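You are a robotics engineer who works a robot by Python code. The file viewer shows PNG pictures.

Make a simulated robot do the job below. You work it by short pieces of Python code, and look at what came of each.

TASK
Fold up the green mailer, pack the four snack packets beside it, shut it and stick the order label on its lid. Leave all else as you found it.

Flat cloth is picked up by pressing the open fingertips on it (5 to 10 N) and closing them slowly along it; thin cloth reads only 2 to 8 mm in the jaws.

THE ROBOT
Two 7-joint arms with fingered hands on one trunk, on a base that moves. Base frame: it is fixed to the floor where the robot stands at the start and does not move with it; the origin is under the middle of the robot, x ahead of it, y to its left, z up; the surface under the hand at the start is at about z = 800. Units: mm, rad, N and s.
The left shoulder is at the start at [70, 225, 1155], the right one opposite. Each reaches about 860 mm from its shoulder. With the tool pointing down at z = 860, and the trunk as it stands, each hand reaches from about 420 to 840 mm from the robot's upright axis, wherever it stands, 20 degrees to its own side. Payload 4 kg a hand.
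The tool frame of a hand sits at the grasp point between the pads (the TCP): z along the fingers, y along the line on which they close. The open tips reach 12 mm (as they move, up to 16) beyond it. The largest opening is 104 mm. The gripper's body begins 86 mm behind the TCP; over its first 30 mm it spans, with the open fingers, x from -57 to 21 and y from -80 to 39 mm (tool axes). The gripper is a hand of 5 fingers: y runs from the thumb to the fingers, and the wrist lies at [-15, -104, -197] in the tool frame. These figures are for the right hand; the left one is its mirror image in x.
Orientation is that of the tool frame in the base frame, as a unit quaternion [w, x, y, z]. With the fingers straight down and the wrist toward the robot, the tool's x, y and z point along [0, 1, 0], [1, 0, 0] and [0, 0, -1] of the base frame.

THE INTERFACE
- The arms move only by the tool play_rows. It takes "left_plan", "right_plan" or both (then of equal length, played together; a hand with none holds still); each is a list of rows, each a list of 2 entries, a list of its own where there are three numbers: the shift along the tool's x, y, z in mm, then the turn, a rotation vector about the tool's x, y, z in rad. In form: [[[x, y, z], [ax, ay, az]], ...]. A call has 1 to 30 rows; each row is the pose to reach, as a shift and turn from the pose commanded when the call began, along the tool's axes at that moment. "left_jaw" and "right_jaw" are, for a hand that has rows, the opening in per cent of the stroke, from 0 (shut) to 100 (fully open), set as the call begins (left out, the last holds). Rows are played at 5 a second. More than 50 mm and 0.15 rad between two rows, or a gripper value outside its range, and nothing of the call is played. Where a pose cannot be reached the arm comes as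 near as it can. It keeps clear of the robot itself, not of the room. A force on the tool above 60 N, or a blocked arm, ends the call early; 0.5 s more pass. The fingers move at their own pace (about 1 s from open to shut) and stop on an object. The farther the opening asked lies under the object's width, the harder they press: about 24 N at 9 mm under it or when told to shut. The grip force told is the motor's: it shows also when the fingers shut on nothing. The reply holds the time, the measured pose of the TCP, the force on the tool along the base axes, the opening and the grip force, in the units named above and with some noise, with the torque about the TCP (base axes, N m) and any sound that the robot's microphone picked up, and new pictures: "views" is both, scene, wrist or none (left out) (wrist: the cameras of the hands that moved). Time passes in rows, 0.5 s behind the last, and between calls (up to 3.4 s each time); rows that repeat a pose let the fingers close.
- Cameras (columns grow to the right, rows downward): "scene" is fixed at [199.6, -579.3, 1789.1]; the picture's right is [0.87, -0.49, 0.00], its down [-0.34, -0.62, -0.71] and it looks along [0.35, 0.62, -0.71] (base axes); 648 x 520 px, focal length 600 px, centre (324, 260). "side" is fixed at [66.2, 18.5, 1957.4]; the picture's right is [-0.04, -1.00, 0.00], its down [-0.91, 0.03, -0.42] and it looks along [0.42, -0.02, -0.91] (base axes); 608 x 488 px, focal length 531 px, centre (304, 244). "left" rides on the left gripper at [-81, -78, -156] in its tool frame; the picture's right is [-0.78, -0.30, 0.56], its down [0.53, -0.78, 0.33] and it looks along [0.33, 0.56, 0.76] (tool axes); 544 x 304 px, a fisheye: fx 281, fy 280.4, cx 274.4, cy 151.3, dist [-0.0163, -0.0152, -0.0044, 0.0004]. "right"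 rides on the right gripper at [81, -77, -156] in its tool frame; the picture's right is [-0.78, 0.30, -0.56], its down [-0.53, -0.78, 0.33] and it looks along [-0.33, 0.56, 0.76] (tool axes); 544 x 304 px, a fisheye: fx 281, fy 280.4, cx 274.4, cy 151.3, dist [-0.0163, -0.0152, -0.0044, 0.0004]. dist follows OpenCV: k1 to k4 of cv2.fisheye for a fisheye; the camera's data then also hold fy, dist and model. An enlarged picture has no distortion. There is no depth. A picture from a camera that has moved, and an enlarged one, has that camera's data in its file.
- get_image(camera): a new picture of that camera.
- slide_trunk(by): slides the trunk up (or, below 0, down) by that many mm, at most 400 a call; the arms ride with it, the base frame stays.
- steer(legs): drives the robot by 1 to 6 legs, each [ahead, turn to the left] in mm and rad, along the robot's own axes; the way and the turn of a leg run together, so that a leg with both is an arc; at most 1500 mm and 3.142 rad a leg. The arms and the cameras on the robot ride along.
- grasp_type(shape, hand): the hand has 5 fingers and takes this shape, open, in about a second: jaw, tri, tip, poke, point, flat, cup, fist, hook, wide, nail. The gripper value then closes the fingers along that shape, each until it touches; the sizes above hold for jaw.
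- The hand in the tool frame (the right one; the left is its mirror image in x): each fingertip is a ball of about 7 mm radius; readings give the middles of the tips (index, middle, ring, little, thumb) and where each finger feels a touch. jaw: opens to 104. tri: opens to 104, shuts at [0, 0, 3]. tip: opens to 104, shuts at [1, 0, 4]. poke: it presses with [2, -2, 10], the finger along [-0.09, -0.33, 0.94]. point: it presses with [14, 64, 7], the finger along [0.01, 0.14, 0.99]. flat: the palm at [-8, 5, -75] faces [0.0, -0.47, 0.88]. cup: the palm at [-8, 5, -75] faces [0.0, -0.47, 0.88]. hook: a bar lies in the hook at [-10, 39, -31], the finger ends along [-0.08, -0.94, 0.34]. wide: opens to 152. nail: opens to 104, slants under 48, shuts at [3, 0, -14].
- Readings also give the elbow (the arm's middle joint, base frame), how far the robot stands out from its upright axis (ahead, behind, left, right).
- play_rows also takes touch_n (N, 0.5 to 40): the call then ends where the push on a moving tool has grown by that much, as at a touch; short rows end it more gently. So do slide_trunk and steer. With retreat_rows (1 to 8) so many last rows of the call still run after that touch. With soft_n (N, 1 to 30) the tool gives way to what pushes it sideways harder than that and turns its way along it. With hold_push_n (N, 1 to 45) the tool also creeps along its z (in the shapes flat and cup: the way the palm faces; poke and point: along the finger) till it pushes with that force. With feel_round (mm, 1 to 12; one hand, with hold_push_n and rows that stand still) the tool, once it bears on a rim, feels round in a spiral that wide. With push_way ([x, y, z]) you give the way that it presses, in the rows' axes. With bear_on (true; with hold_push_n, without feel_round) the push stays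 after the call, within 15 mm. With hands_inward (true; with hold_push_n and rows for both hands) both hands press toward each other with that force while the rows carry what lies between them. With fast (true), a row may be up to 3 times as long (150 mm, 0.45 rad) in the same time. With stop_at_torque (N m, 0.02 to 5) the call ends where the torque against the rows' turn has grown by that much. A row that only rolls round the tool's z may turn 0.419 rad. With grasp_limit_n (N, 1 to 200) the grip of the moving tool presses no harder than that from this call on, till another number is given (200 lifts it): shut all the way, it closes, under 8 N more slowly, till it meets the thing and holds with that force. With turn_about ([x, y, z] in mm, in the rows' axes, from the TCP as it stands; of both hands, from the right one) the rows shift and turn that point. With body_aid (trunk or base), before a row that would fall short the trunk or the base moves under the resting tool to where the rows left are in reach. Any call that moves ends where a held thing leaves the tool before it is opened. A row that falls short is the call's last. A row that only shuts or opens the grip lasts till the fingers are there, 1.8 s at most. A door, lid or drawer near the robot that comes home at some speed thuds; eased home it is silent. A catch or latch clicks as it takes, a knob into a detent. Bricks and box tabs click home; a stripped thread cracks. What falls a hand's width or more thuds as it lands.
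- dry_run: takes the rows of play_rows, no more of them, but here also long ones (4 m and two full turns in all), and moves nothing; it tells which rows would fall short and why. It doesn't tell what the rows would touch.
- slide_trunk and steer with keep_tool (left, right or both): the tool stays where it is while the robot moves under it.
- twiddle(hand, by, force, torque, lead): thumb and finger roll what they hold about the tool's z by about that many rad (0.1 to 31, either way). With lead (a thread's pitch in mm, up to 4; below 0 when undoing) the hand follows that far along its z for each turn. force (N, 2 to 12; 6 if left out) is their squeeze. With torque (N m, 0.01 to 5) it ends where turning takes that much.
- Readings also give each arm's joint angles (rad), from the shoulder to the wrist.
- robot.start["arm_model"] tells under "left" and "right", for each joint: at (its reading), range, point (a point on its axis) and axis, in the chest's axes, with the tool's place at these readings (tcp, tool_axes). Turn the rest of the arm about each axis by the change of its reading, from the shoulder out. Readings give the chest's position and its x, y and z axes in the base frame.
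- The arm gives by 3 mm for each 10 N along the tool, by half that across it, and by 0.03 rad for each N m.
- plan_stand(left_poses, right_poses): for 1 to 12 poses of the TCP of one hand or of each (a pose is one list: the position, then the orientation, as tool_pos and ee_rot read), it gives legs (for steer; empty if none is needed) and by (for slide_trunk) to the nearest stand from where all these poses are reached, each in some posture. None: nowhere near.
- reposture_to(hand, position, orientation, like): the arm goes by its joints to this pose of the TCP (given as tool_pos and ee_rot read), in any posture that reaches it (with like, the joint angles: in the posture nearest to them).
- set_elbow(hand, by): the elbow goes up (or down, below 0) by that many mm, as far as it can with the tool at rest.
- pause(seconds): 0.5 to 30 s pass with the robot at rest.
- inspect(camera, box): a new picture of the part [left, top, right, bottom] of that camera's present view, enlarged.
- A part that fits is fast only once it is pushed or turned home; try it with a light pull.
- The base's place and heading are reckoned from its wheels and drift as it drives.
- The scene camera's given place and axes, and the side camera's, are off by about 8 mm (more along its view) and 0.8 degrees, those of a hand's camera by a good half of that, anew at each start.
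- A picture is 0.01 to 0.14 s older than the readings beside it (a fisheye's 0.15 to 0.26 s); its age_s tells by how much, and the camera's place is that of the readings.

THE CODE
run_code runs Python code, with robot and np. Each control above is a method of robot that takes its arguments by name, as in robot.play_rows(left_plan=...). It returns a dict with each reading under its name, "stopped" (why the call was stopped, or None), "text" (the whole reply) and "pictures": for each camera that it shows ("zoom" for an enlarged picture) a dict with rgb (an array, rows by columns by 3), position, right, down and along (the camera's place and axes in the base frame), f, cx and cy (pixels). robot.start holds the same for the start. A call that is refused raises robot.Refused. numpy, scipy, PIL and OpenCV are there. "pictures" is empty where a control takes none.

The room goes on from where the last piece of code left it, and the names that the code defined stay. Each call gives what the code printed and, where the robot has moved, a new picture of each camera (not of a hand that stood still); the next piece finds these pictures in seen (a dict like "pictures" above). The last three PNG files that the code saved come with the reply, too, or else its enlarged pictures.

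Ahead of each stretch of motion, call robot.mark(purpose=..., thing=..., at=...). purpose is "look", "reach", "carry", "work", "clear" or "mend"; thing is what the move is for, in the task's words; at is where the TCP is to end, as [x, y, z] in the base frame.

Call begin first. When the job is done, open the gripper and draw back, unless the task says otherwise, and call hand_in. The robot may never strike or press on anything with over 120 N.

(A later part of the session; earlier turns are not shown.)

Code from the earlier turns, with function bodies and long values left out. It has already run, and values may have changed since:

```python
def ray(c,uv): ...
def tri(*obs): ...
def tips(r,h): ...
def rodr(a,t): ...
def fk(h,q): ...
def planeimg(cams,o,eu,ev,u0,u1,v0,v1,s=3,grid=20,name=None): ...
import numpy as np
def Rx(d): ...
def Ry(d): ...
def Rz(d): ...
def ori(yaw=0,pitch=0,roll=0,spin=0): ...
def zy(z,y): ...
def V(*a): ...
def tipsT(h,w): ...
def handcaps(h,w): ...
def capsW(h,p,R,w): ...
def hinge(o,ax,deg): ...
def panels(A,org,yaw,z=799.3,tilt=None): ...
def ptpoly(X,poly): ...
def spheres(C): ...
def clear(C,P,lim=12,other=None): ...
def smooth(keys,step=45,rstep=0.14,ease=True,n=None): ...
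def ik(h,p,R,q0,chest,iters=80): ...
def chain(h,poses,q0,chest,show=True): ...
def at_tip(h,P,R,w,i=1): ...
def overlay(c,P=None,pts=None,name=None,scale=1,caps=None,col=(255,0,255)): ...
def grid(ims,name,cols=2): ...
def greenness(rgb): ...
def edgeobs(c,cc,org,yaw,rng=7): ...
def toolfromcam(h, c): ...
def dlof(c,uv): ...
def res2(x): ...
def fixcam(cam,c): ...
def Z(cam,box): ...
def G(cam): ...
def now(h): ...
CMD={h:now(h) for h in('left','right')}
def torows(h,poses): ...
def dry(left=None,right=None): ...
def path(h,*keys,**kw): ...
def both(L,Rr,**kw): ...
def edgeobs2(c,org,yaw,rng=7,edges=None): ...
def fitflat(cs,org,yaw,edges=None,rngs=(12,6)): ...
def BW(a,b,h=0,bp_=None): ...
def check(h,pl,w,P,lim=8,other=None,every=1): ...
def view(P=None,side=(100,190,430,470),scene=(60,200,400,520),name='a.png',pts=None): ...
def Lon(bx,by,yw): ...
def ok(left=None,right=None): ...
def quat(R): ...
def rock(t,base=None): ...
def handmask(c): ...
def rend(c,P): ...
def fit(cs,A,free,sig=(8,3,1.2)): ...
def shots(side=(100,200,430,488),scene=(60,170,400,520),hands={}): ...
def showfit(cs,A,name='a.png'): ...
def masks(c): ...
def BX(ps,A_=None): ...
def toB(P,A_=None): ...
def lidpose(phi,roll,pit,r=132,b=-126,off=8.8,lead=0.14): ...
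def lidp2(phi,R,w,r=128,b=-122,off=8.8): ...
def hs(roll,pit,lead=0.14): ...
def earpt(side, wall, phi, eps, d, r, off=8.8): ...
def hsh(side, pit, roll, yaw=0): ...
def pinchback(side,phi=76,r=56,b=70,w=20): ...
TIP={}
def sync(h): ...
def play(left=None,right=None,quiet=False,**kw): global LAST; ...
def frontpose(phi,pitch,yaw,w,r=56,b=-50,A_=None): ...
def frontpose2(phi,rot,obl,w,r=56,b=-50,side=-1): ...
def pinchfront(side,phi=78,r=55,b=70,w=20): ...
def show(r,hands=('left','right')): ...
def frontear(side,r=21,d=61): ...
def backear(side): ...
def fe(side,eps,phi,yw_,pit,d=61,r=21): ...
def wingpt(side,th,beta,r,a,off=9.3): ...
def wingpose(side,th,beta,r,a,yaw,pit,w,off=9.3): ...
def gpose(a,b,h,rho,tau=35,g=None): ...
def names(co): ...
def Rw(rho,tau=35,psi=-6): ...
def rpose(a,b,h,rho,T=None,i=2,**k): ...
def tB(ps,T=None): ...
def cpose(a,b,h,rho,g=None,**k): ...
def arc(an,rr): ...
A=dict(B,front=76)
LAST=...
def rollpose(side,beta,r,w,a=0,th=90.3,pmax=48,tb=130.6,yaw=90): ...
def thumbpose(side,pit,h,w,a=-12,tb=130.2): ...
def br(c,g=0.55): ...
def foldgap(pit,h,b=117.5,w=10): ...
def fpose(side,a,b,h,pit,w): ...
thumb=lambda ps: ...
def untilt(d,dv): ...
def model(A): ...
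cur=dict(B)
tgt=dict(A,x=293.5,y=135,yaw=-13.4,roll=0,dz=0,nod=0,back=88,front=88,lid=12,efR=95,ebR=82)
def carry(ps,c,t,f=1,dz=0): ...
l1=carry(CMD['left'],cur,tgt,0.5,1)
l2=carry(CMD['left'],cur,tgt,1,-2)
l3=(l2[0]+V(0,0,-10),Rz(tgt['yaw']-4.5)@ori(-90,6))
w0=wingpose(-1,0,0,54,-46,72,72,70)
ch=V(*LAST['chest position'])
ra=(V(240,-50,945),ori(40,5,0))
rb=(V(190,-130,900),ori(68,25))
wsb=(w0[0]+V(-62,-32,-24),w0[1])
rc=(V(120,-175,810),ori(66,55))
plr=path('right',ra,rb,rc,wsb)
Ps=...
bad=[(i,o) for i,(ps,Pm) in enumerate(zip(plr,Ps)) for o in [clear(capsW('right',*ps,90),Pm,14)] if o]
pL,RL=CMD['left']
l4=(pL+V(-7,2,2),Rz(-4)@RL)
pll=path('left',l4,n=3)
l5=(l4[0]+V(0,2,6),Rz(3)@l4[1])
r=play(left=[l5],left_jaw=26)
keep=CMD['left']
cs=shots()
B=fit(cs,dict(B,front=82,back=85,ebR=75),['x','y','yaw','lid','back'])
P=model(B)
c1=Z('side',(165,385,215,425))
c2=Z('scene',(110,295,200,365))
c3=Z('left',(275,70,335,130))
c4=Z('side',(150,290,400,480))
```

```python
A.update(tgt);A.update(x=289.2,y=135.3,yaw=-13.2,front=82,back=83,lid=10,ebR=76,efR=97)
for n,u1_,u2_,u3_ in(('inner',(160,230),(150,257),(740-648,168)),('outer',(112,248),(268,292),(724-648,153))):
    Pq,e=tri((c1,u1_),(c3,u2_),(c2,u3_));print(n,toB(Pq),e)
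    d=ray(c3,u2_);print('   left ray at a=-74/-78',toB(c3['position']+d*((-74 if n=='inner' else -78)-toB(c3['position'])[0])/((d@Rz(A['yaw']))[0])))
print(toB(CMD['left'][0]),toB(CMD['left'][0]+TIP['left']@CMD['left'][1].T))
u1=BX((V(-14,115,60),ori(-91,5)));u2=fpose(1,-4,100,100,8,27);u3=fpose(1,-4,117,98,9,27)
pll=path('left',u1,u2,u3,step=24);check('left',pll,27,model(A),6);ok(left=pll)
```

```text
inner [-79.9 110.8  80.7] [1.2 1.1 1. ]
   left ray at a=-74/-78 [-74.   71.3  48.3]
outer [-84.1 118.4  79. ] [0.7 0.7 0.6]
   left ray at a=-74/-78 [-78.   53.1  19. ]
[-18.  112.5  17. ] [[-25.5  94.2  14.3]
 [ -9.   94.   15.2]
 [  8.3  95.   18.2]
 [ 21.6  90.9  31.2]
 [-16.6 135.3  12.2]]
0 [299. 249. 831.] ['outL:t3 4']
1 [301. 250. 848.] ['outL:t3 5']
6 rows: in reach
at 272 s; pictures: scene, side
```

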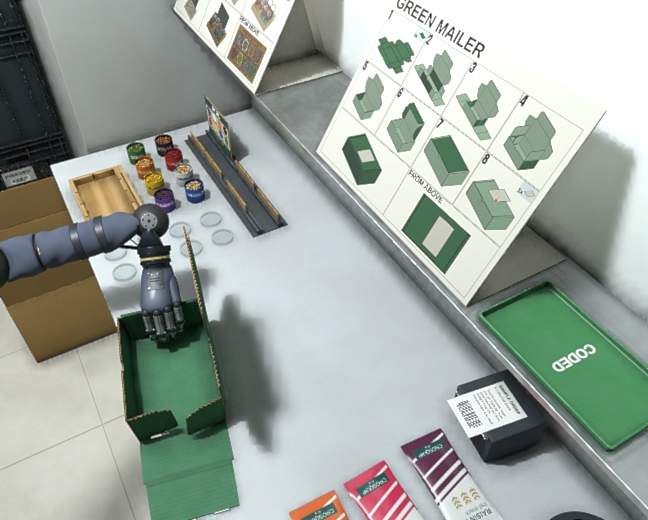

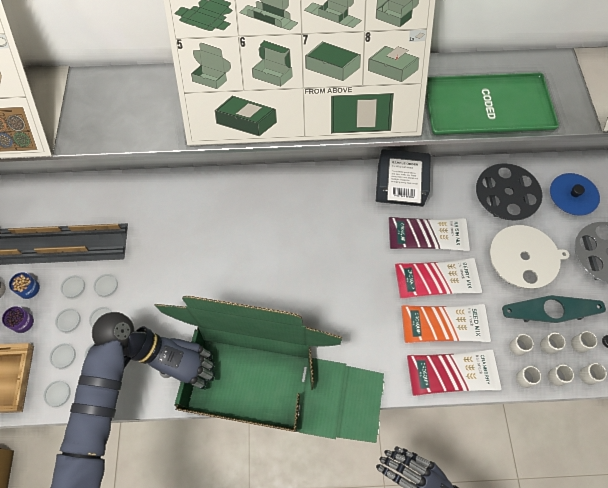

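```python
TL=TIP['left'].copy()
def tpose(a,b,h,pit,yaw=-90):
    R=ori(yaw,pit);return BX((V(a,b,h)-R@((TL[0]+TL[1])/2),R))
u1=BX((V(-16,113.5,60),ori(-90,5)));u2=tpose(-16,99,99,8,-88);u3=tpose(-16,116.3,97,9,-87);u4=tpose(-16,116.3,89,9,-87);u5=tpose(-16,116.3,72,9,-87)
print(toB(u4[0]+TL@u4[1].T))
pll=path('left',u1,u2,u3,step=24)+smooth([u3,u4,u5],n=7)+[u5]*2
check('left',pll[:8],27,model(A),5);assert ok(left=pll)
robot.mark(purpose='work',thing='green mailer: left tabs into slots',at=u4[0].round().tolist())
r=play(left=pll)
print(toB(tips(r,'left')));print([l for l in r['text'].split('\n') if 'click' in l or 'sound' in l])
c1=Z('side',(165,385,215,425));c2=Z('scene',(110,295,200,365));c3=Z('left',(230,100,400,304));c4=Z('scene',(130,325,190,350))
grid([br(c,0.55) for c in (c1,c2,c3,c4)],'a.png')
```

```text
[[-24.2 115.1  88.5]
 [ -7.8 117.5  89.5]
 [  9.1 121.2  92.3]
 [ 22.8 119.8 105.4]
 [-21.6 157.   84.3]]
0 [298. 249. 831.] ['outL:t3 4']
1 [299. 249. 848.] ['outL:t3 4']
2 [299. 250. 870.] ['outL:t3 5']
7 [301. 271. 894.] ['stripL:m3 4', 'inL:m3 4']
15 rows: in reach
left cmd-plan [0. 0. 0.] act-cmd [ 0.6 -2.7 11.4]
t 275.6 stopped None
left [301.4 268.  886.4] F [-3.  -0.1 21.6] M [-0.4, -0.15, -0.04] w 28.2 g 0.1 q [ 0.9  0.7 -0.6  1.1  1.7 -1.7 -1.5]
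right [ 107.4 -148.6  725.8] F [ 0.1 -0.6  0. ] M [-0.04, 0.0, 0.02] w 72.3 g 0.0 q [-0.3  0.4 -0.1  1.4  2.5 -1.3 -2.3]
left_mean force: [-1.87, -0.85, 20.78] | left_touch: [-, [9.6, 16.0, 10.0], -, -, -] | right_mean force: [0.07, -0.25, -0.01] | heard: click, click
[[-21.9 111.8  83.9]
 [ -5.8 111.9  84.8]
 [ 10.4 113.2  88.2]
 [ 23.8 113.7 102.3]
 [-19.4 152.1  78.3]]
['heard: click, click']
at 276 s; pictures: scene, left, side, a.png
```

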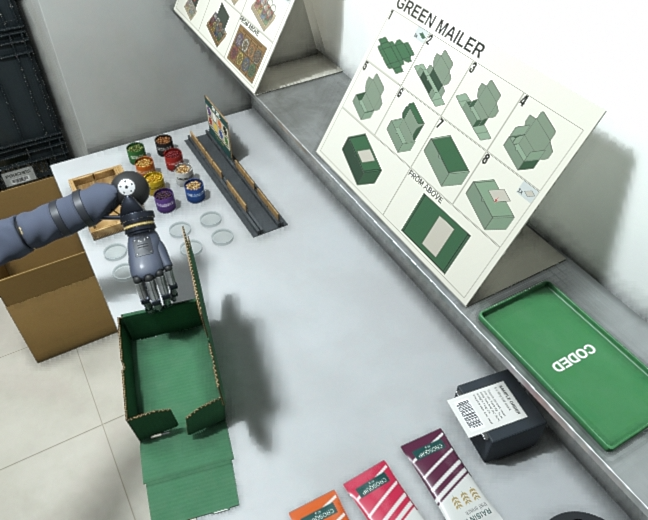

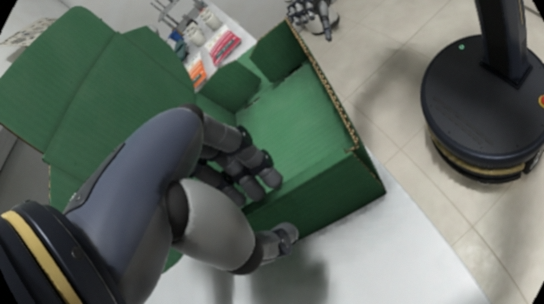

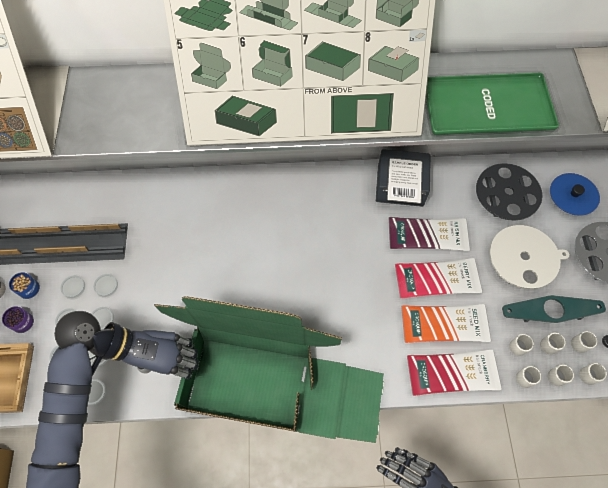

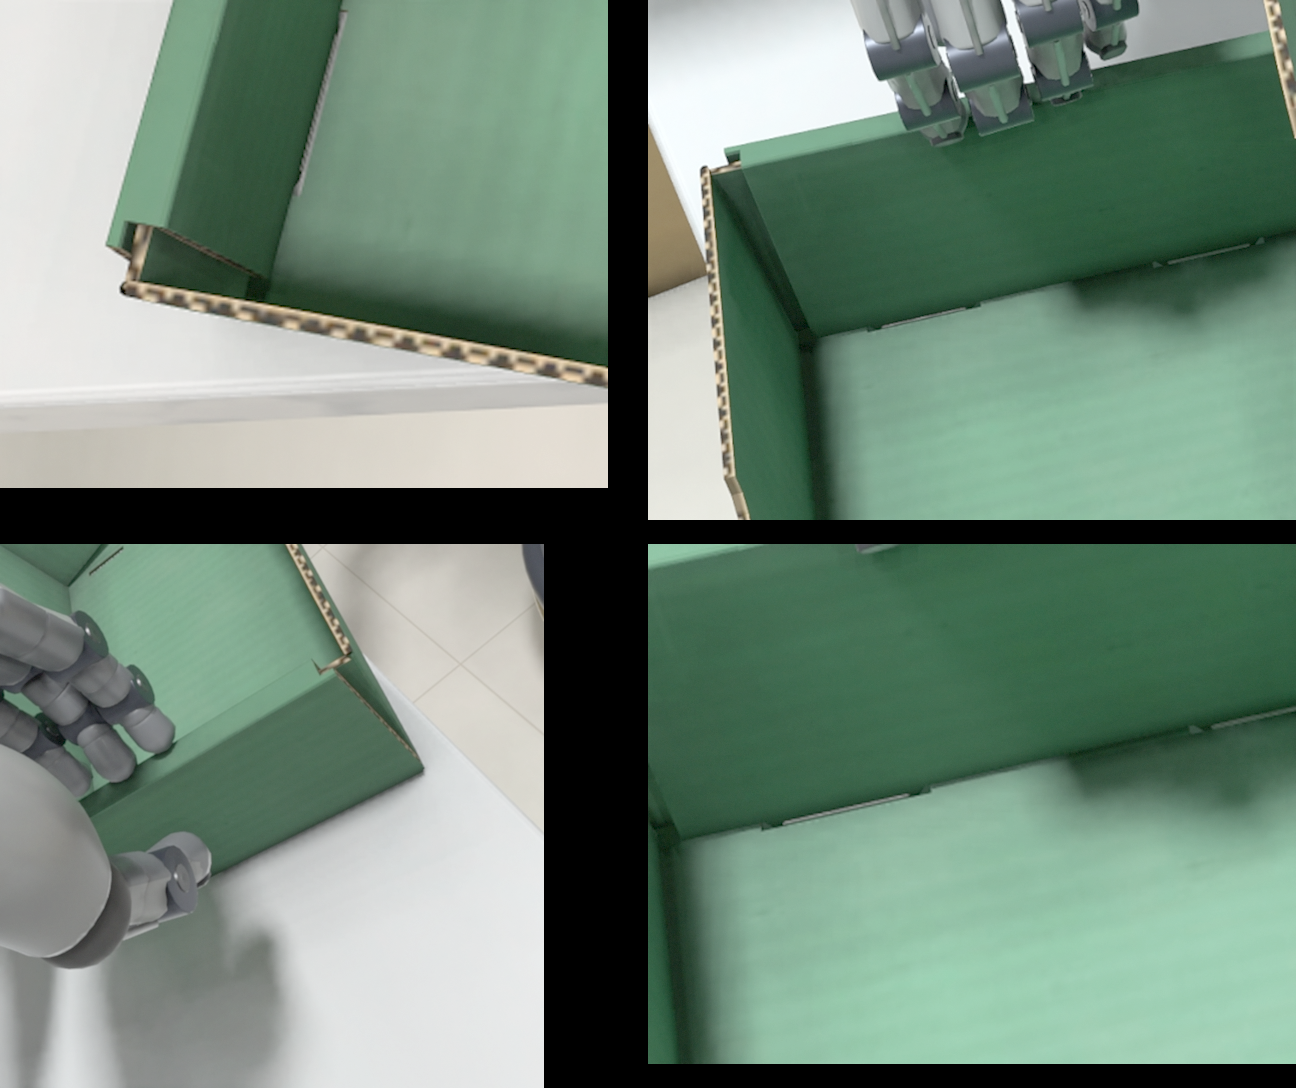

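```python
c1=Z('side',(165,385,215,425));c5=Z('side',(280,330,345,382));c6=Z('side',(270,395,335,447));c7=Z('scene',(115,385,245,489))
A.update(x=286.3,y=134.8,yaw=-12.6,front=83,back=84,lid=9,ebR=76,efR=97)
grid([overlay(c,model(A)) for c in (c1,c5,c6,c7)],'a.png')
p_,R_=CMD['left'];print(toB(p_))
m1=(p_+V(0,0,34),Rz(4)@R_);m2=BX((V(-55,100,118),ori(-45,6)));m3=BX((V(-87,60,104),ori(-3,4)));m4=BX((V(-82.5,58,50),ori(0,4)))
pll=path('left',m1,m2,m3,m4);print(len(pll));check('left',pll,42,model(A),8);ok(left=pll)
q=chain('left',[('m2',m2),('m3',m3),('m4',m4)],V(*LAST['left_joint angles']),ch)
```

```text
[-15.5 135.8  73.3]
16
15 [218. 209. 852.] ['stripL:l2 5', 'inL:l2 5']
16 rows: in reach
m2         err    0 0.00 margin j4 0.64 q [ 0.7  1.1 -0.7  1.9  1.6 -1.1 -0.5] elb [ -63.  510. 1045.] wr [ 200.  358. 1105.]
m3         err    0 0.00 margin j4 0.21 q [ 0.9  1.2 -1.   2.3  0.8 -1.2  0.9] elb [ -63.  518. 1067.] wr [ 105.  259. 1095.]
m4         err    0 0.00 margin j4 0.27 q [ 0.8  1.1 -1.1  2.2  0.6 -1.1  1. ] elb [ -63.  510. 1043.] wr [ 107.  250. 1041.]
at 276 s; pictures: scene, side, a.png
```

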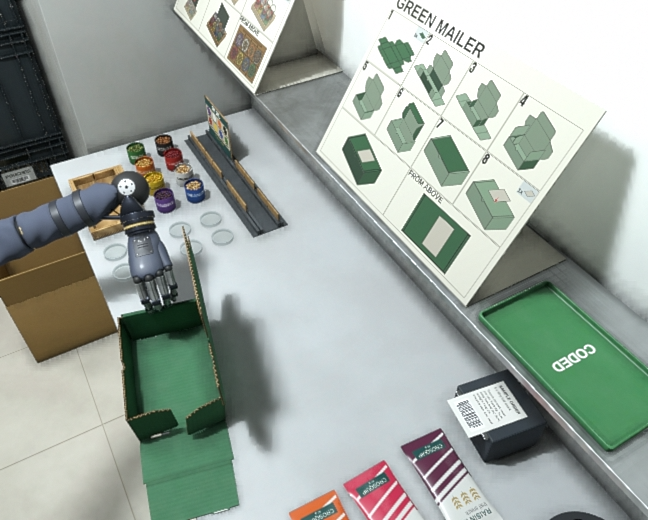

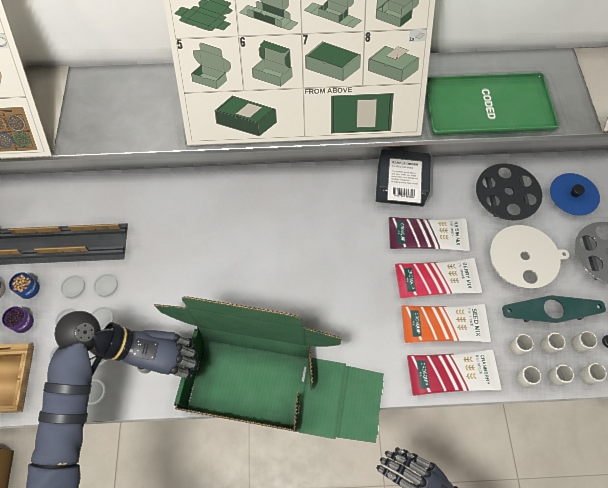

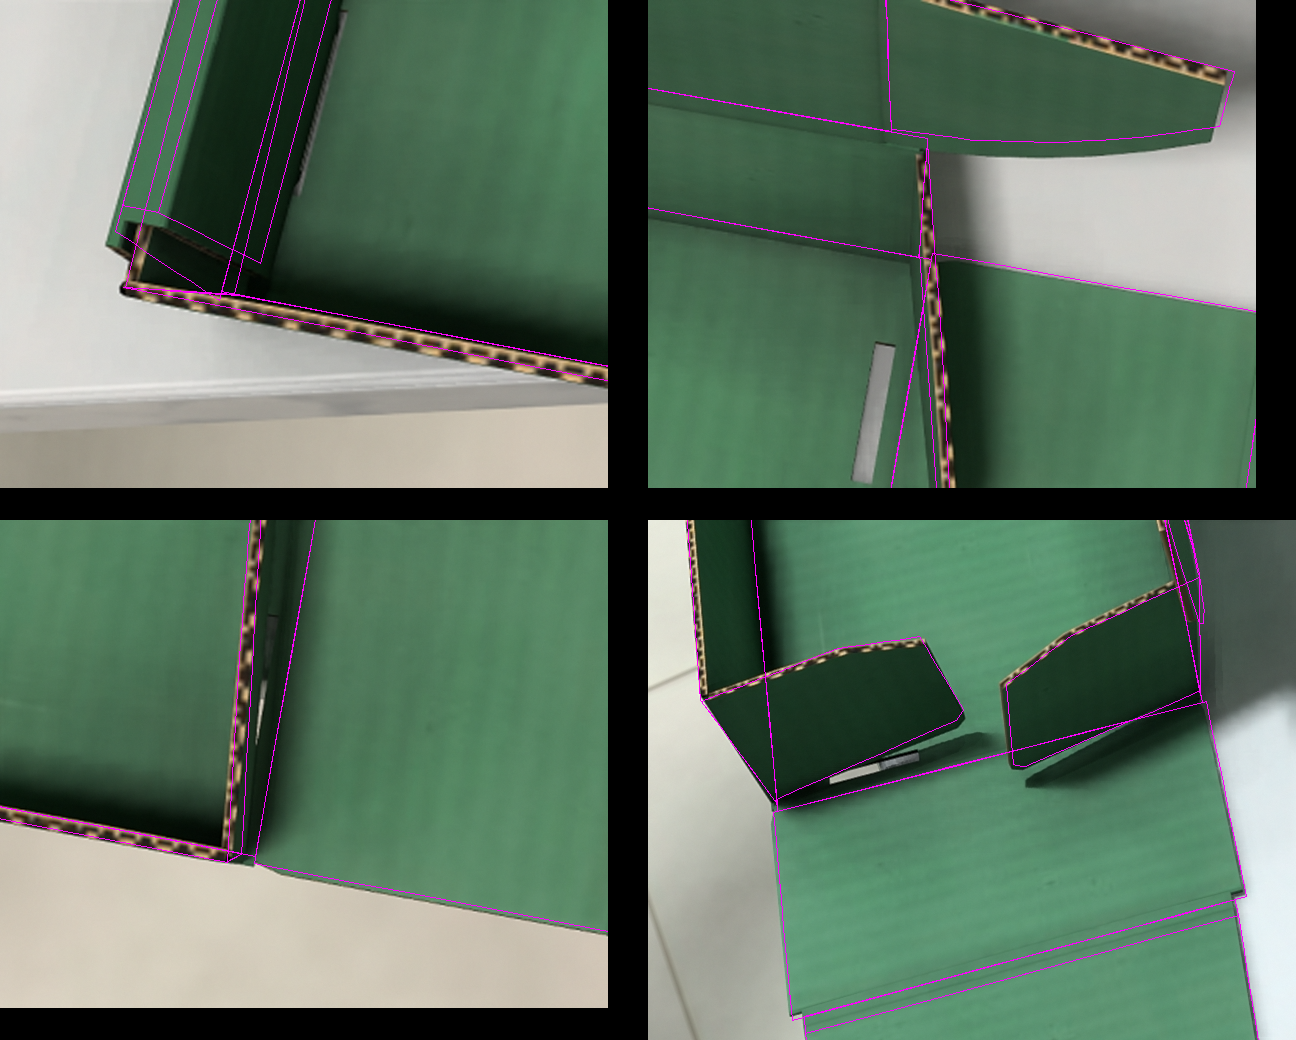

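```python
A.update(x=285.4,y=134.8,yaw=-12.5,front=83.5,back=84.5)
m2=BX((V(-55,98,118),ori(-45,6)));m3=BX((V(-86,54,104),ori(-3,4)));m4=BX((V(-82.2,52,50),ori(0,4)))
pll=path('left',m1,m2,m3,m4);check('left',pll,42,model(A),6)
w0=wingpose(-1,0,0,54,-46,72,72,70);wpre=(w0[0]+V(0,0,-21),w0[1])
plr=[CMD['right']]*8+path('right',wpre,n=8);check('right',plr,70,model(A),10)
assert ok(pll,plr)
robot.mark(purpose='reach',thing='green mailer: front wall and right wing',at=m4[0].round().tolist())
r=play(pll,plr,left_jaw=38)
r=play(left=[m4],left_jaw=0)
print(toB(tips(r,'left')))
cs=shots();B=fit(cs,dict(A),['x','y','yaw','lid'])
c4=Z('side',(150,290,400,480));c2=Z('scene',(80,250,310,510));grid([overlay(c,model(A)) for c in (c4,c2)],'a.png')
```

```text
13 [ 155. -124.  730.] ['inR:m2 9']
14 [ 161. -121.  730.] ['inR:m2 7']
15 [ 166. -118.  731.] ['inR:m2 5']
16 rows: in reach
left cmd-plan [0. 0. 0.] act-cmd [-0.9  0.5 -0.2]
right cmd-plan [0. 0. 0.] act-cmd [-0.  -1.7 -1.1]
t 279.4 stopped None
left [215.5 203.9 851.5] F [ 0.5  0.6 -0.1] M [0.0, 0.0, -0.02] w 40.1 g 0.1 q [ 0.4  0.9 -0.6  2.3  0.6 -1.3  0.7]
right [ 166.1 -120.1  729.4] F [-0.7 -0.9  0.1] M [-0.01, -0.01, 0.02] w 72.3 g 0.1 q [-0.1  0.3 -0.1  1.3  2.5 -1.2 -2.2]
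left cmd-plan [0. 0. 0.] act-cmd [-1.   0.6  0. ]
t 281.1 stopped None
left [215.4 204.  851.7] F [-0.8 -0.9  0.4] M [0.05, -0.02, -0.06] w 0.0 g 24.2 q [ 0.4  0.9 -0.6  2.3  0.6 -1.3  0.7]
right [ 166.  -120.   729.4] F [-0.5  0.2 -0.8] M [0.01, 0.02, -0.04] w 72.3 g 0.1 q [-0.1  0.3 -0.1  1.3  2.5 -1.2 -2.2]
left_mean force: [0.03, -0.11, 0.24] | left_touch: [[-5.6, 0.5, 3.8], [10.5, -0.5, 4.3], [26.8, -1.0, 0.0], -, [0.6, -1.8, 3.0]] | right_mean force: [-0.09, 0.2, 0.02]
[[-77.1  46.2  47.2]
 [-78.   63.3  46.2]
 [-78.4  80.4  49.6]
 [-79.9  95.7  62.5]
 [-89.1  52.5  46.6]]
{'x': 285.0, 'y': 139.6, 'yaw': -10.1, 'lid': 9.2} cost 407
at 281 s; pictures: scene, right, left, side, a.png
```

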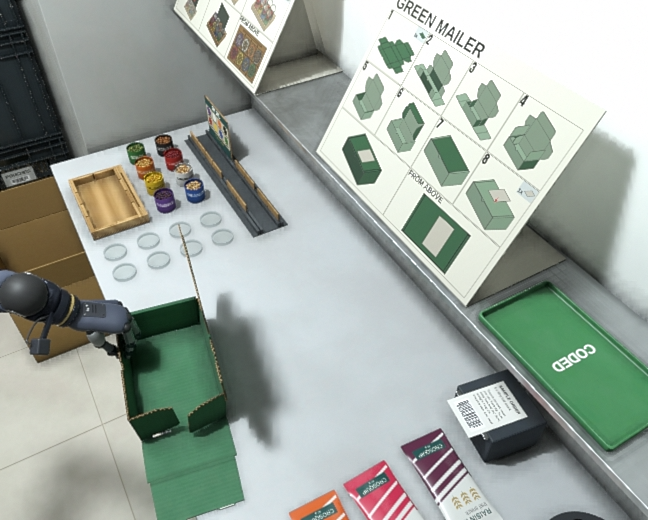

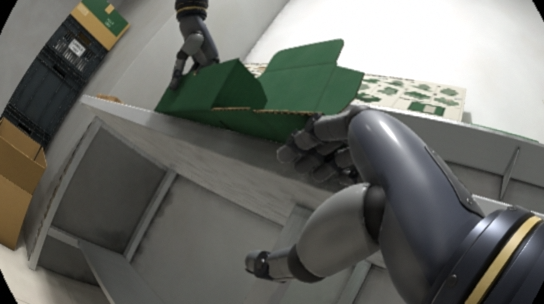

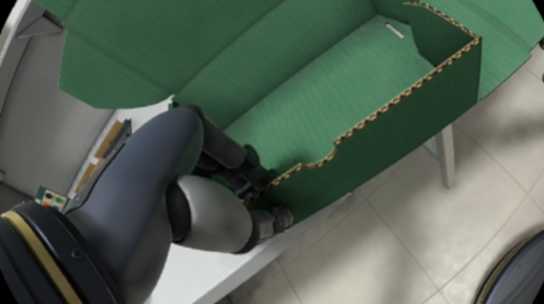

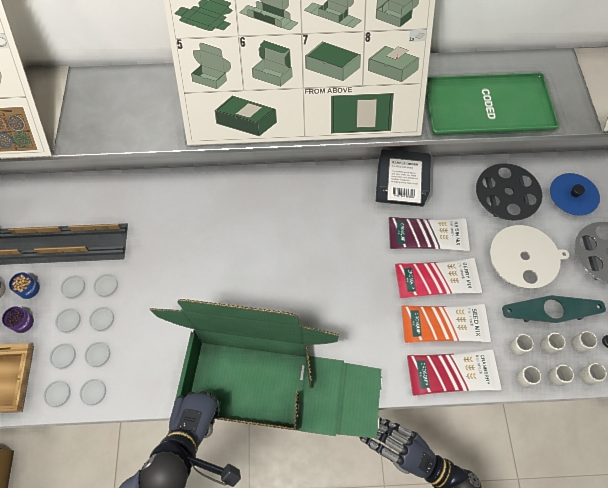

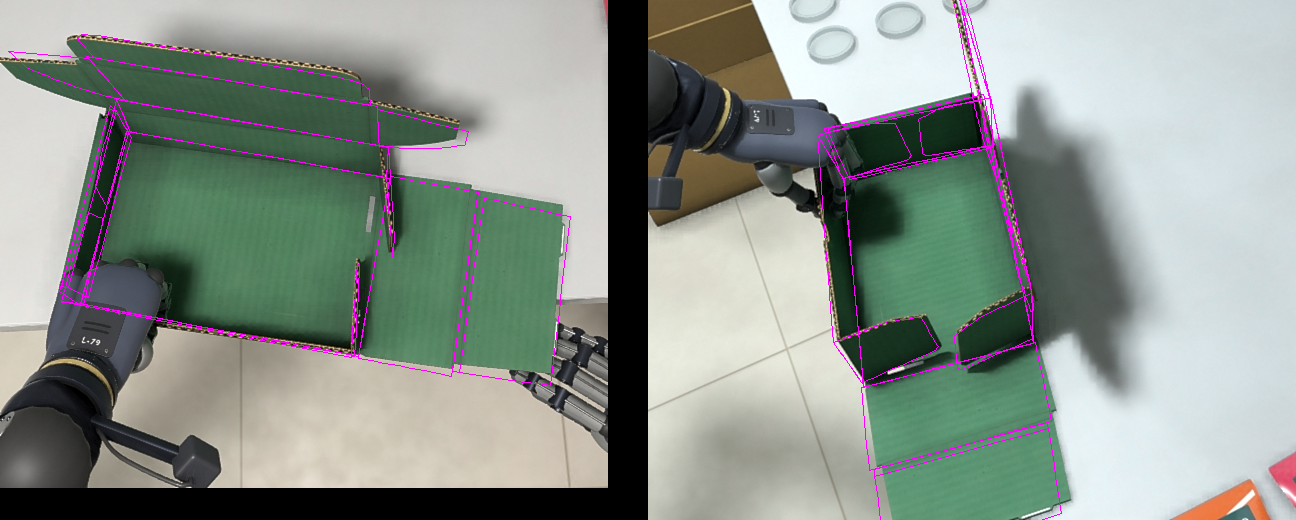

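```python
p_,R_=CMD['left'];n1=(p_+V(5,0,0),Rz(-3)@R_);n2=(n1[0]+V(1,0,-7.5),n1[1]);n3=(n2[0]+Rz(-13)@V(5.5,0,0),Rz(-15.5)@ori(0,-2))
pll=path('left',n1,n=2)+smooth([n1,n2,n3],n=4)+[n3];assert ok(left=pll)
robot.mark(purpose='work',thing='green mailer: hold front wall upright',at=n3[0].round().tolist())
r=play(left=pll)
cs=shots();B=fit(cs,dict(A,x=287,y=137,yaw=-13,front=89),['x','y','yaw','lid'])
print(toB(tips(r,'left'),B),toB(tips(r,'right'),B))
c1=Z('side',(150,290,400,480));c5=Z('side',(280,330,345,382));c6=Z('side',(270,395,335,447));c7=Z('scene',(115,385,245,489))
grid([overlay(c,model(B)) for c in (c1,c5,c6,c7)],'a.png')
```

```text
7 rows: in reach
left cmd-plan [0. 0. 0.] act-cmd [-0.3  1.2  4.8]
t 282.6 stopped None
left [227.5 203.3 849. ] F [-1.7  2.   8.6] M [-0.03, -0.03, -0.03] w 0.0 g 24.1 q [ 0.5  0.9 -0.6  2.1  0.7 -1.4  0.6]
right [ 165.4 -118.3  730.1] F [0.8 0.6 0.2] M [-0.03, 0.01, -0.01] w 72.3 g 0.2 q [-0.1  0.3 -0.1  1.3  2.5 -1.2 -2.2]
left_touch: [[-4.6, 3.5, 3.7], [10.0, -0.8, 3.7], [26.1, -5.9, -1.2], -, [-0.6, -1.8, 2.5]]
{'x': 307.4, 'y': 149.2, 'yaw': -1.3, 'lid': 10.0} cost 339
[[-75.3  47.9  44.4]
 [-75.3  61.8  45. ]
 [-74.4  78.5  49.1]
 [-68.8  92.2  60. ]
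 [-87.6  51.7  45.5]] [[-132.8 -252.6  -33.2]
 [-117.5 -260.9  -32.1]
 [-105.2 -271.4  -30.6]
 [ -97.5 -290.   -26.3]
 [-139.8 -279.5 -114.1]]
at 283 s; pictures: scene, left, side, a.png
```

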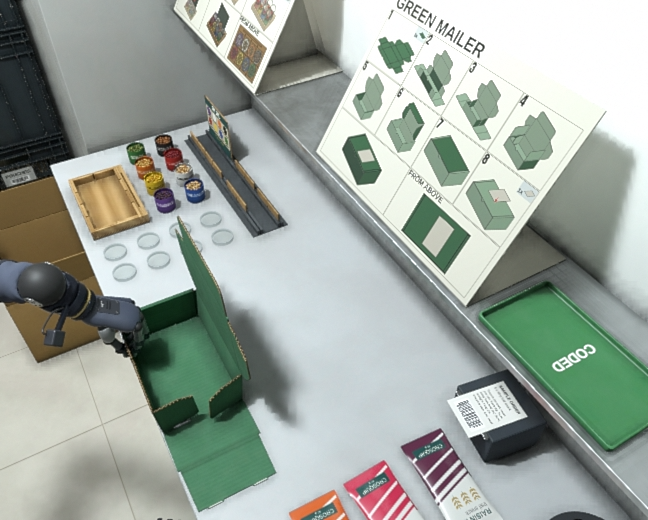

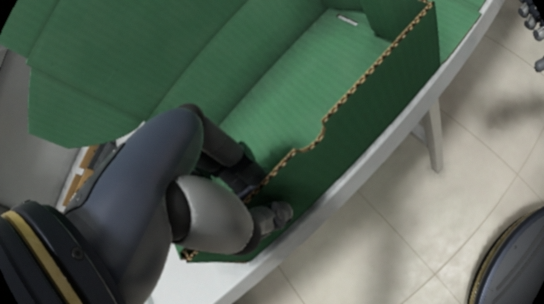

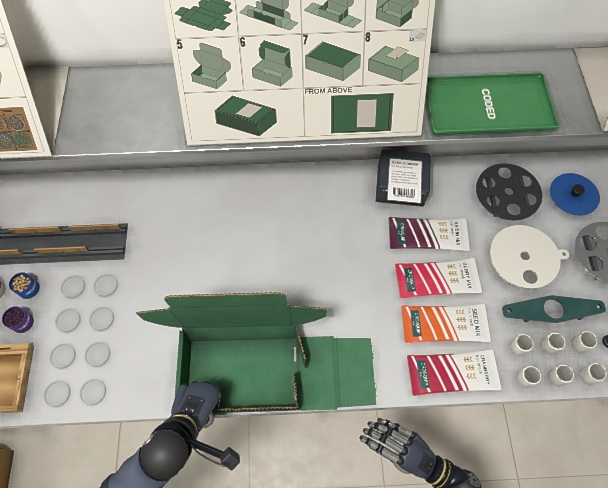

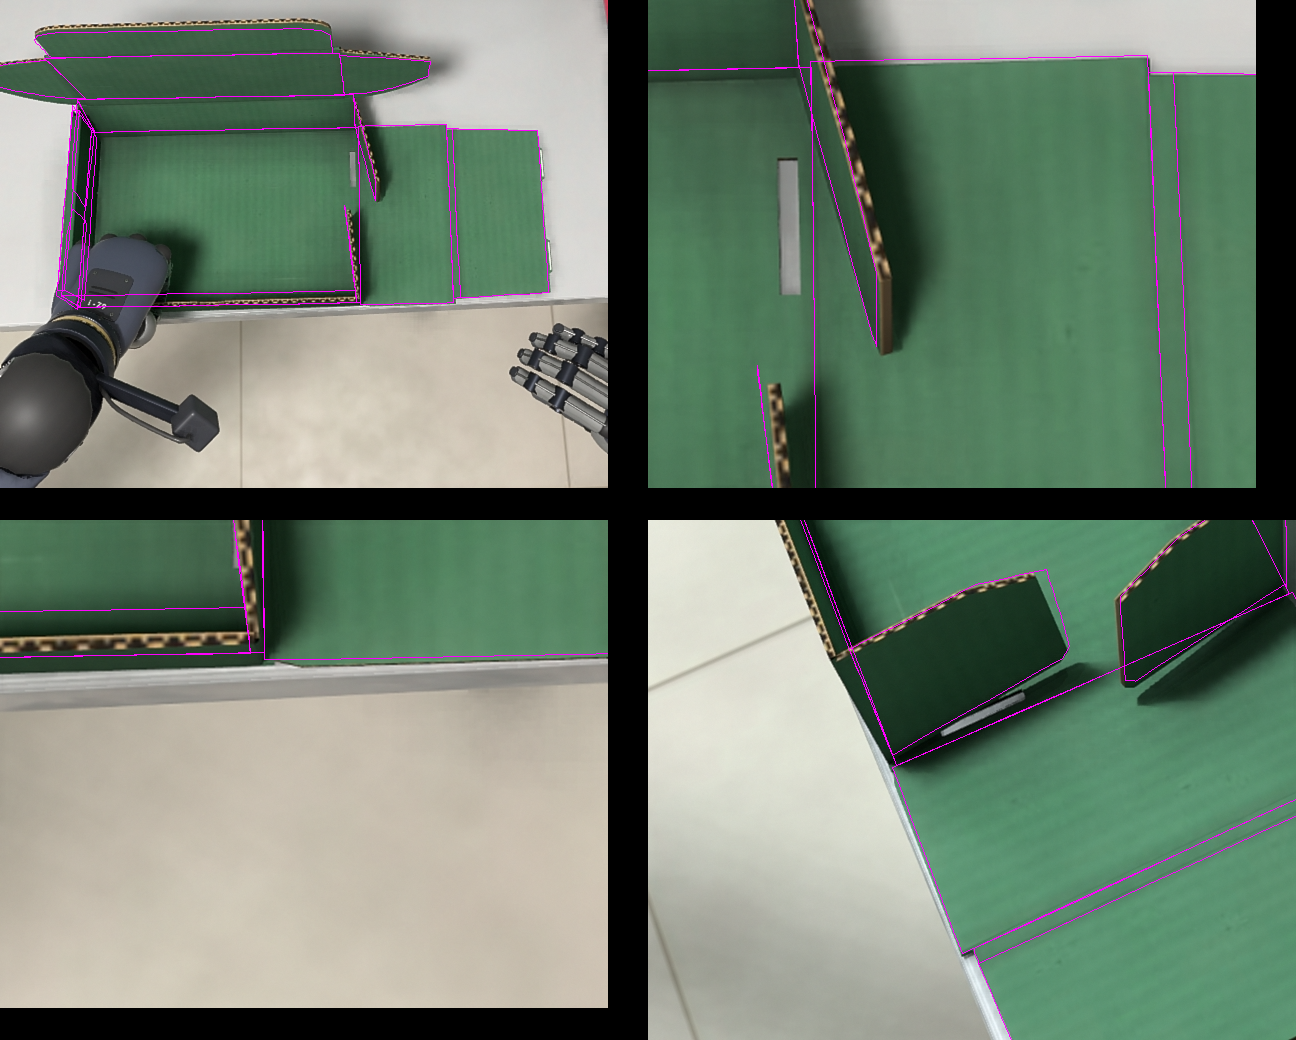

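```python
p_,R_=CMD['left'];n4=(p_+V(-12,0.5,0),Rz(-16)@ori(0,4));n5=(n4[0]+V(0,0,-4),n4[1])
pll=path('left',n4,n=5)+[n5];assert ok(left=pll)
robot.mark(purpose='mend',thing='green mailer: right wing over the table edge',at=n4[0].round().tolist())
r=play(left=pll)
cs=shots();B=fit(cs,dict(A,x=288,y=139,yaw=-11,front=84),['x','y','yaw','lid'])
print(toB(tips(r,'left'),B),toB(tips(r,'right'),B))
c1=Z('side',(150,290,400,480));c5=Z('side',(280,330,345,382));c6=Z('side',(270,395,335,447));c7=Z('scene',(115,385,245,489))
grid([overlay(c,model(B)) for c in (c1,c5,c6,c7)],'a.png')
```

```text
6 rows: in reach
left cmd-plan [0. 0. 0.] act-cmd [1.3 1.2 8. ]
t 284.3 stopped None
left [217.1 203.8 848.2] F [ 1.8  1.9 13.8] M [-0.02, -0.06, 0.25] w 0.0 g 24.3 q [ 0.4  0.9 -0.6  2.2  0.6 -1.2  0.6]
right [ 165.1 -118.4  730.2] F [ 0.6 -0.1  1. ] M [-0.04, 0.03, 0.02] w 72.3 g 0.1 q [-0.1  0.3 -0.1  1.3  2.5 -1.2 -2.2]
left_touch: [[-10.5, 4.0, 3.9], [8.6, -1.8, 2.5], -, -, [-1.7, -2.0, 2.2]]
{'x': 300.4, 'y': 150.5, 'yaw': 0.4, 'lid': 13.3} cost 312
[[-79.   44.4  43.1]
 [-76.6  63.2  44.6]
 [-75.4  80.   48.4]
 [-70.6  93.8  59.5]
 [-89.3  52.8  44. ]] [[-133.9 -249.9  -33.1]
 [-118.8 -258.7  -32. ]
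 [-106.9 -269.6  -30.4]
 [ -99.8 -288.5  -26.2]
 [-141.6 -276.4 -114. ]]
at 284 s; pictures: scene, left, side, a.png
```

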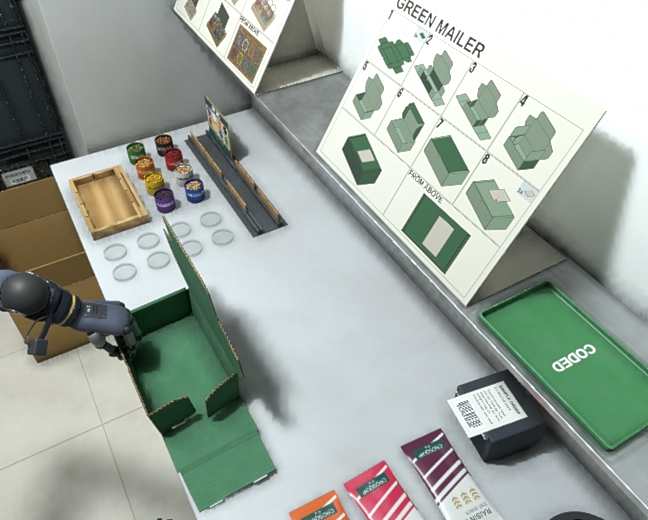

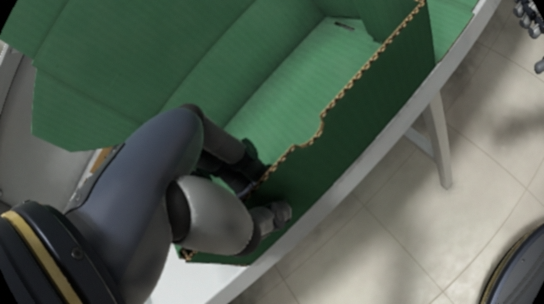

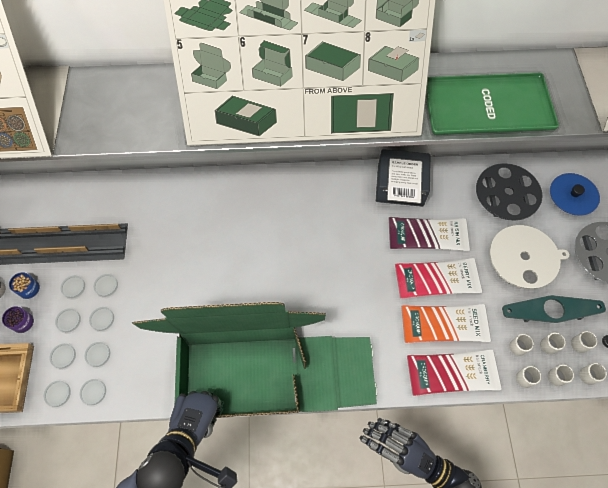

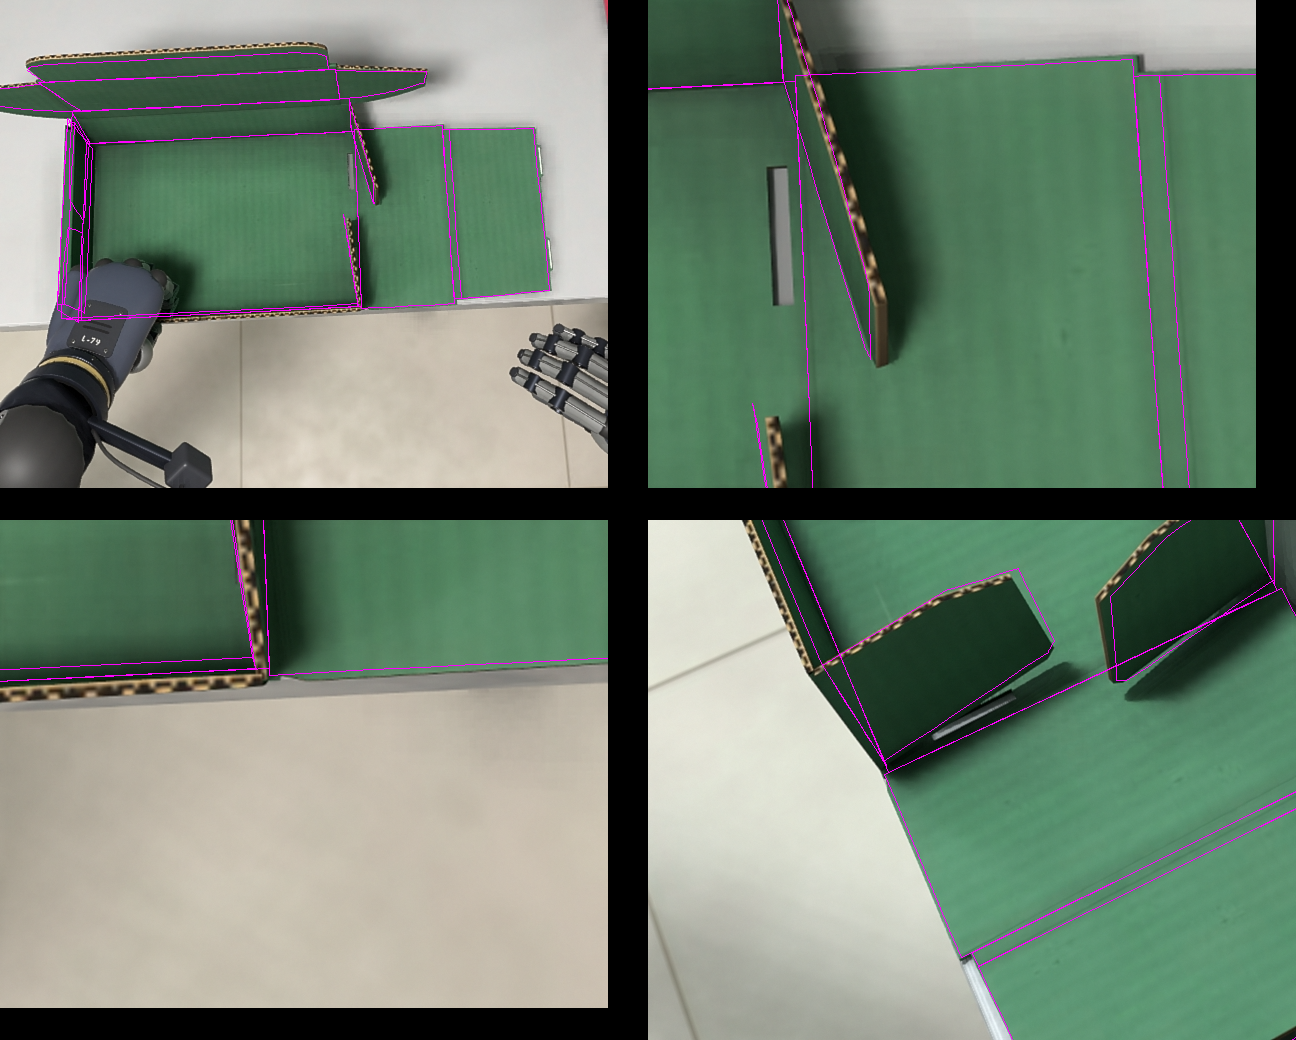

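```python
p_,R_=CMD['left'];print(p_)
n6=(p_+V(2,0,9.5),R_);n7=(p_+V(1,-3,9.5),Rz(-4)@R_)
pll=path('left',n6,n=3)+smooth([n6,n7],n=3);assert ok(left=pll)
robot.mark(purpose='mend',thing='green mailer: right wing over the table edge',at=n7[0].round().tolist())
r=play(left=pll)
cs=shots()
best=None
for yw in(-6,-12,-17):
    B=fit(cs,dict(A,x=300+yw*1.0,y=149+yw*1.2,yaw=yw,front=84,lid=10),['x','y','yaw'],sig=(8,3))
B=fit(cs,B,['x','y','yaw','lid'])
c1=Z('side',(150,290,400,480));c7=Z('scene',(80,250,310,510))
grid([overlay(c,model(B)) for c in (c1,c7)],'a.png')
```

```text
[215.8 202.6 840.2]
6 rows: in reach
left cmd-plan [0. 0. 0.] act-cmd [-0.7  0.6 -0.5]
t 286.0 stopped None
left [216.1 200.2 849.2] F [-0.4 -0.2  0.5] M [0.08, 0.04, -0.01] w 0.0 g 24.1 q [ 0.4  0.9 -0.6  2.2  0.6 -1.2  0.6]
right [ 165.7 -118.4  729.9] F [ 0.7 -0.6  1. ] M [0.0, 0.03, 0.0] w 72.3 g 0.0 q [-0.1  0.3 -0.1  1.3  2.5 -1.2 -2.2]
left_touch: [[-11.8, 0.0, 3.0], [10.4, -1.0, 4.2], [27.0, -0.3, 0.2], [42.9, -1.8, -12.4], [2.3, -4.1, 3.5]]
{'x': 274.9, 'y': 123.1, 'yaw': -18.6} cost 292
{'x': 275.2, 'y': 123.1, 'yaw': -18.7} cost 294
{'x': 275.2, 'y': 122.5, 'yaw': -18.7} cost 293
{'x': 273.3, 'y': 123.4, 'yaw': -18.3, 'lid': 8.8} cost 384
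at 286 s; pictures: scene, left, side, a.png
```

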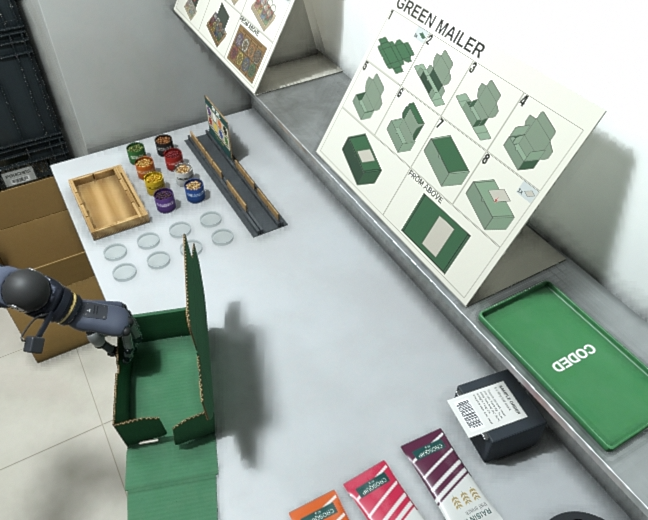

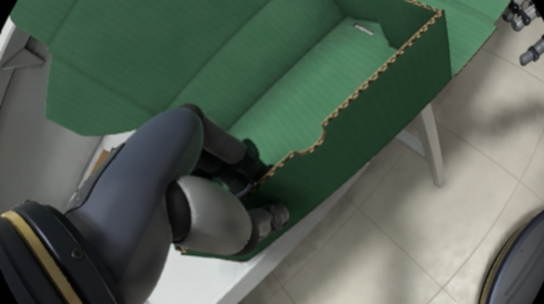

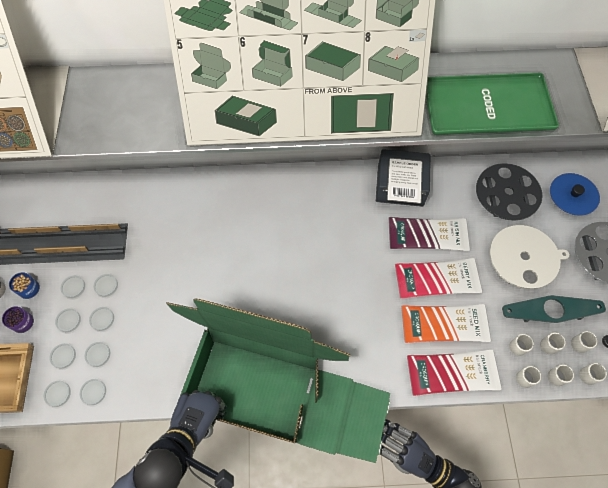

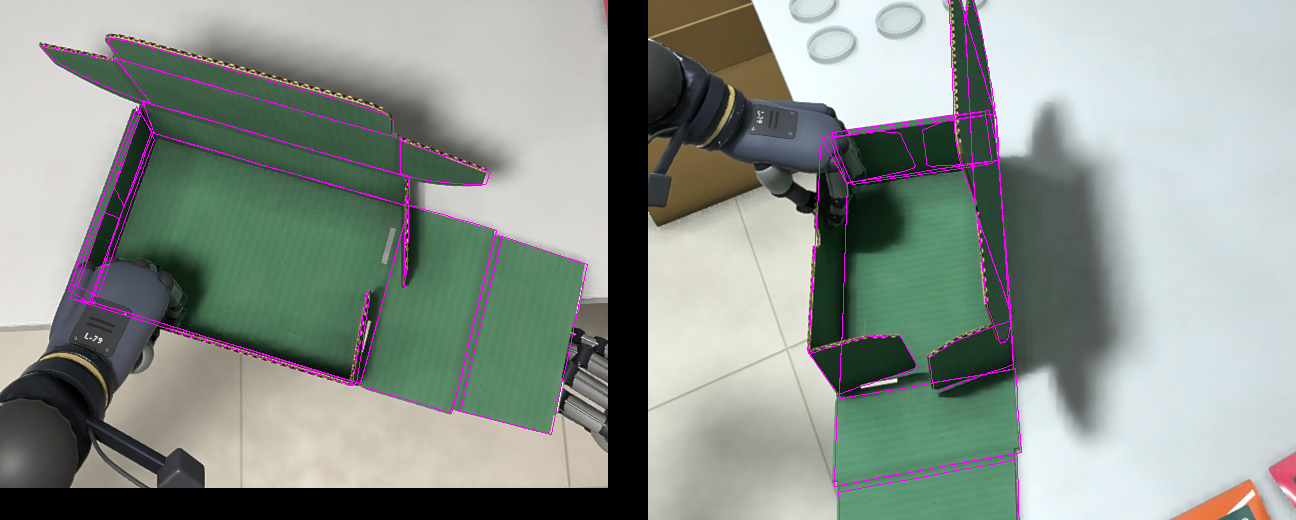

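```python
cur=dict(B);tgt=dict(B,x=288,y=133,yaw=-13.5)
n8=carry(CMD['left'],cur,tgt);print(n8[0])
robot.mark(purpose='carry',thing='green mailer: right wing over the table edge',at=n8[0].round().tolist())
r=play(left=path('left',n8,n=4),quiet=True)
robot.mark(purpose='clear',thing='green mailer: front wall',at=n8[0].round().tolist())
r=play(left=[n8],left_jaw=40)
cs=shots();B=fit(cs,tgt,['x','y','yaw','lid']);A.update(B)
print(toB(CMD['left'][0]))
h1=BX((V(-82,50,100),ori(0,3)));h2=BX((V(-48,38,118),ori(0,1)));h3=BX((V(-13,25,92),ori(0,0)));h4=BX((V(-13,25,16),ori(0,0)));h5=BX((V(-13,25,1),ori(0,0)))
pll=path('left',h1,h2,h3,h4,step=35)+smooth([h4,h5],n=3);check('left',pll[:-3],42,model(A),7);ok(left=pll)
c1=Z('side',(150,290,400,480));c7=Z('scene',(80,250,310,510))
grid([overlay(c,model(B)) for c in (c1,c7)],'a.png')
```

```text
[225.4 204.2 849.7]
left cmd-plan [0. 0. 0.] act-cmd [-0.4  0.9 -0.9]
t 288.7 stopped None
left [225.  205.1 848.8] F [0.1 0.6 0.4] M [-0.03, 0.02, 0.01] w 40.7 g 0.0 q [ 0.4  0.9 -0.6  2.2  0.6 -1.2  0.6]
right [ 165.7 -118.4  729.9] F [-0.9  0.6 -0.3] M [0.01, 0.01, 0.0] w 72.3 g 0.1 q [-0.1  0.3 -0.1  1.3  2.5 -1.2 -2.2]
left_mean force: [0.02, -0.03, -0.08] | right_mean force: [-0.32, -0.17, 0.07]
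{'x': 297.5, 'y': 143.9, 'yaw': -8.8, 'lid': 9.5} cost 360
[-80.5  48.6  48. ]
6 [288. 171. 818.] ['base:m3 4', 'table:m3 6']
10 rows: in reach
at 289 s; pictures: scene, left, side, a.png
```

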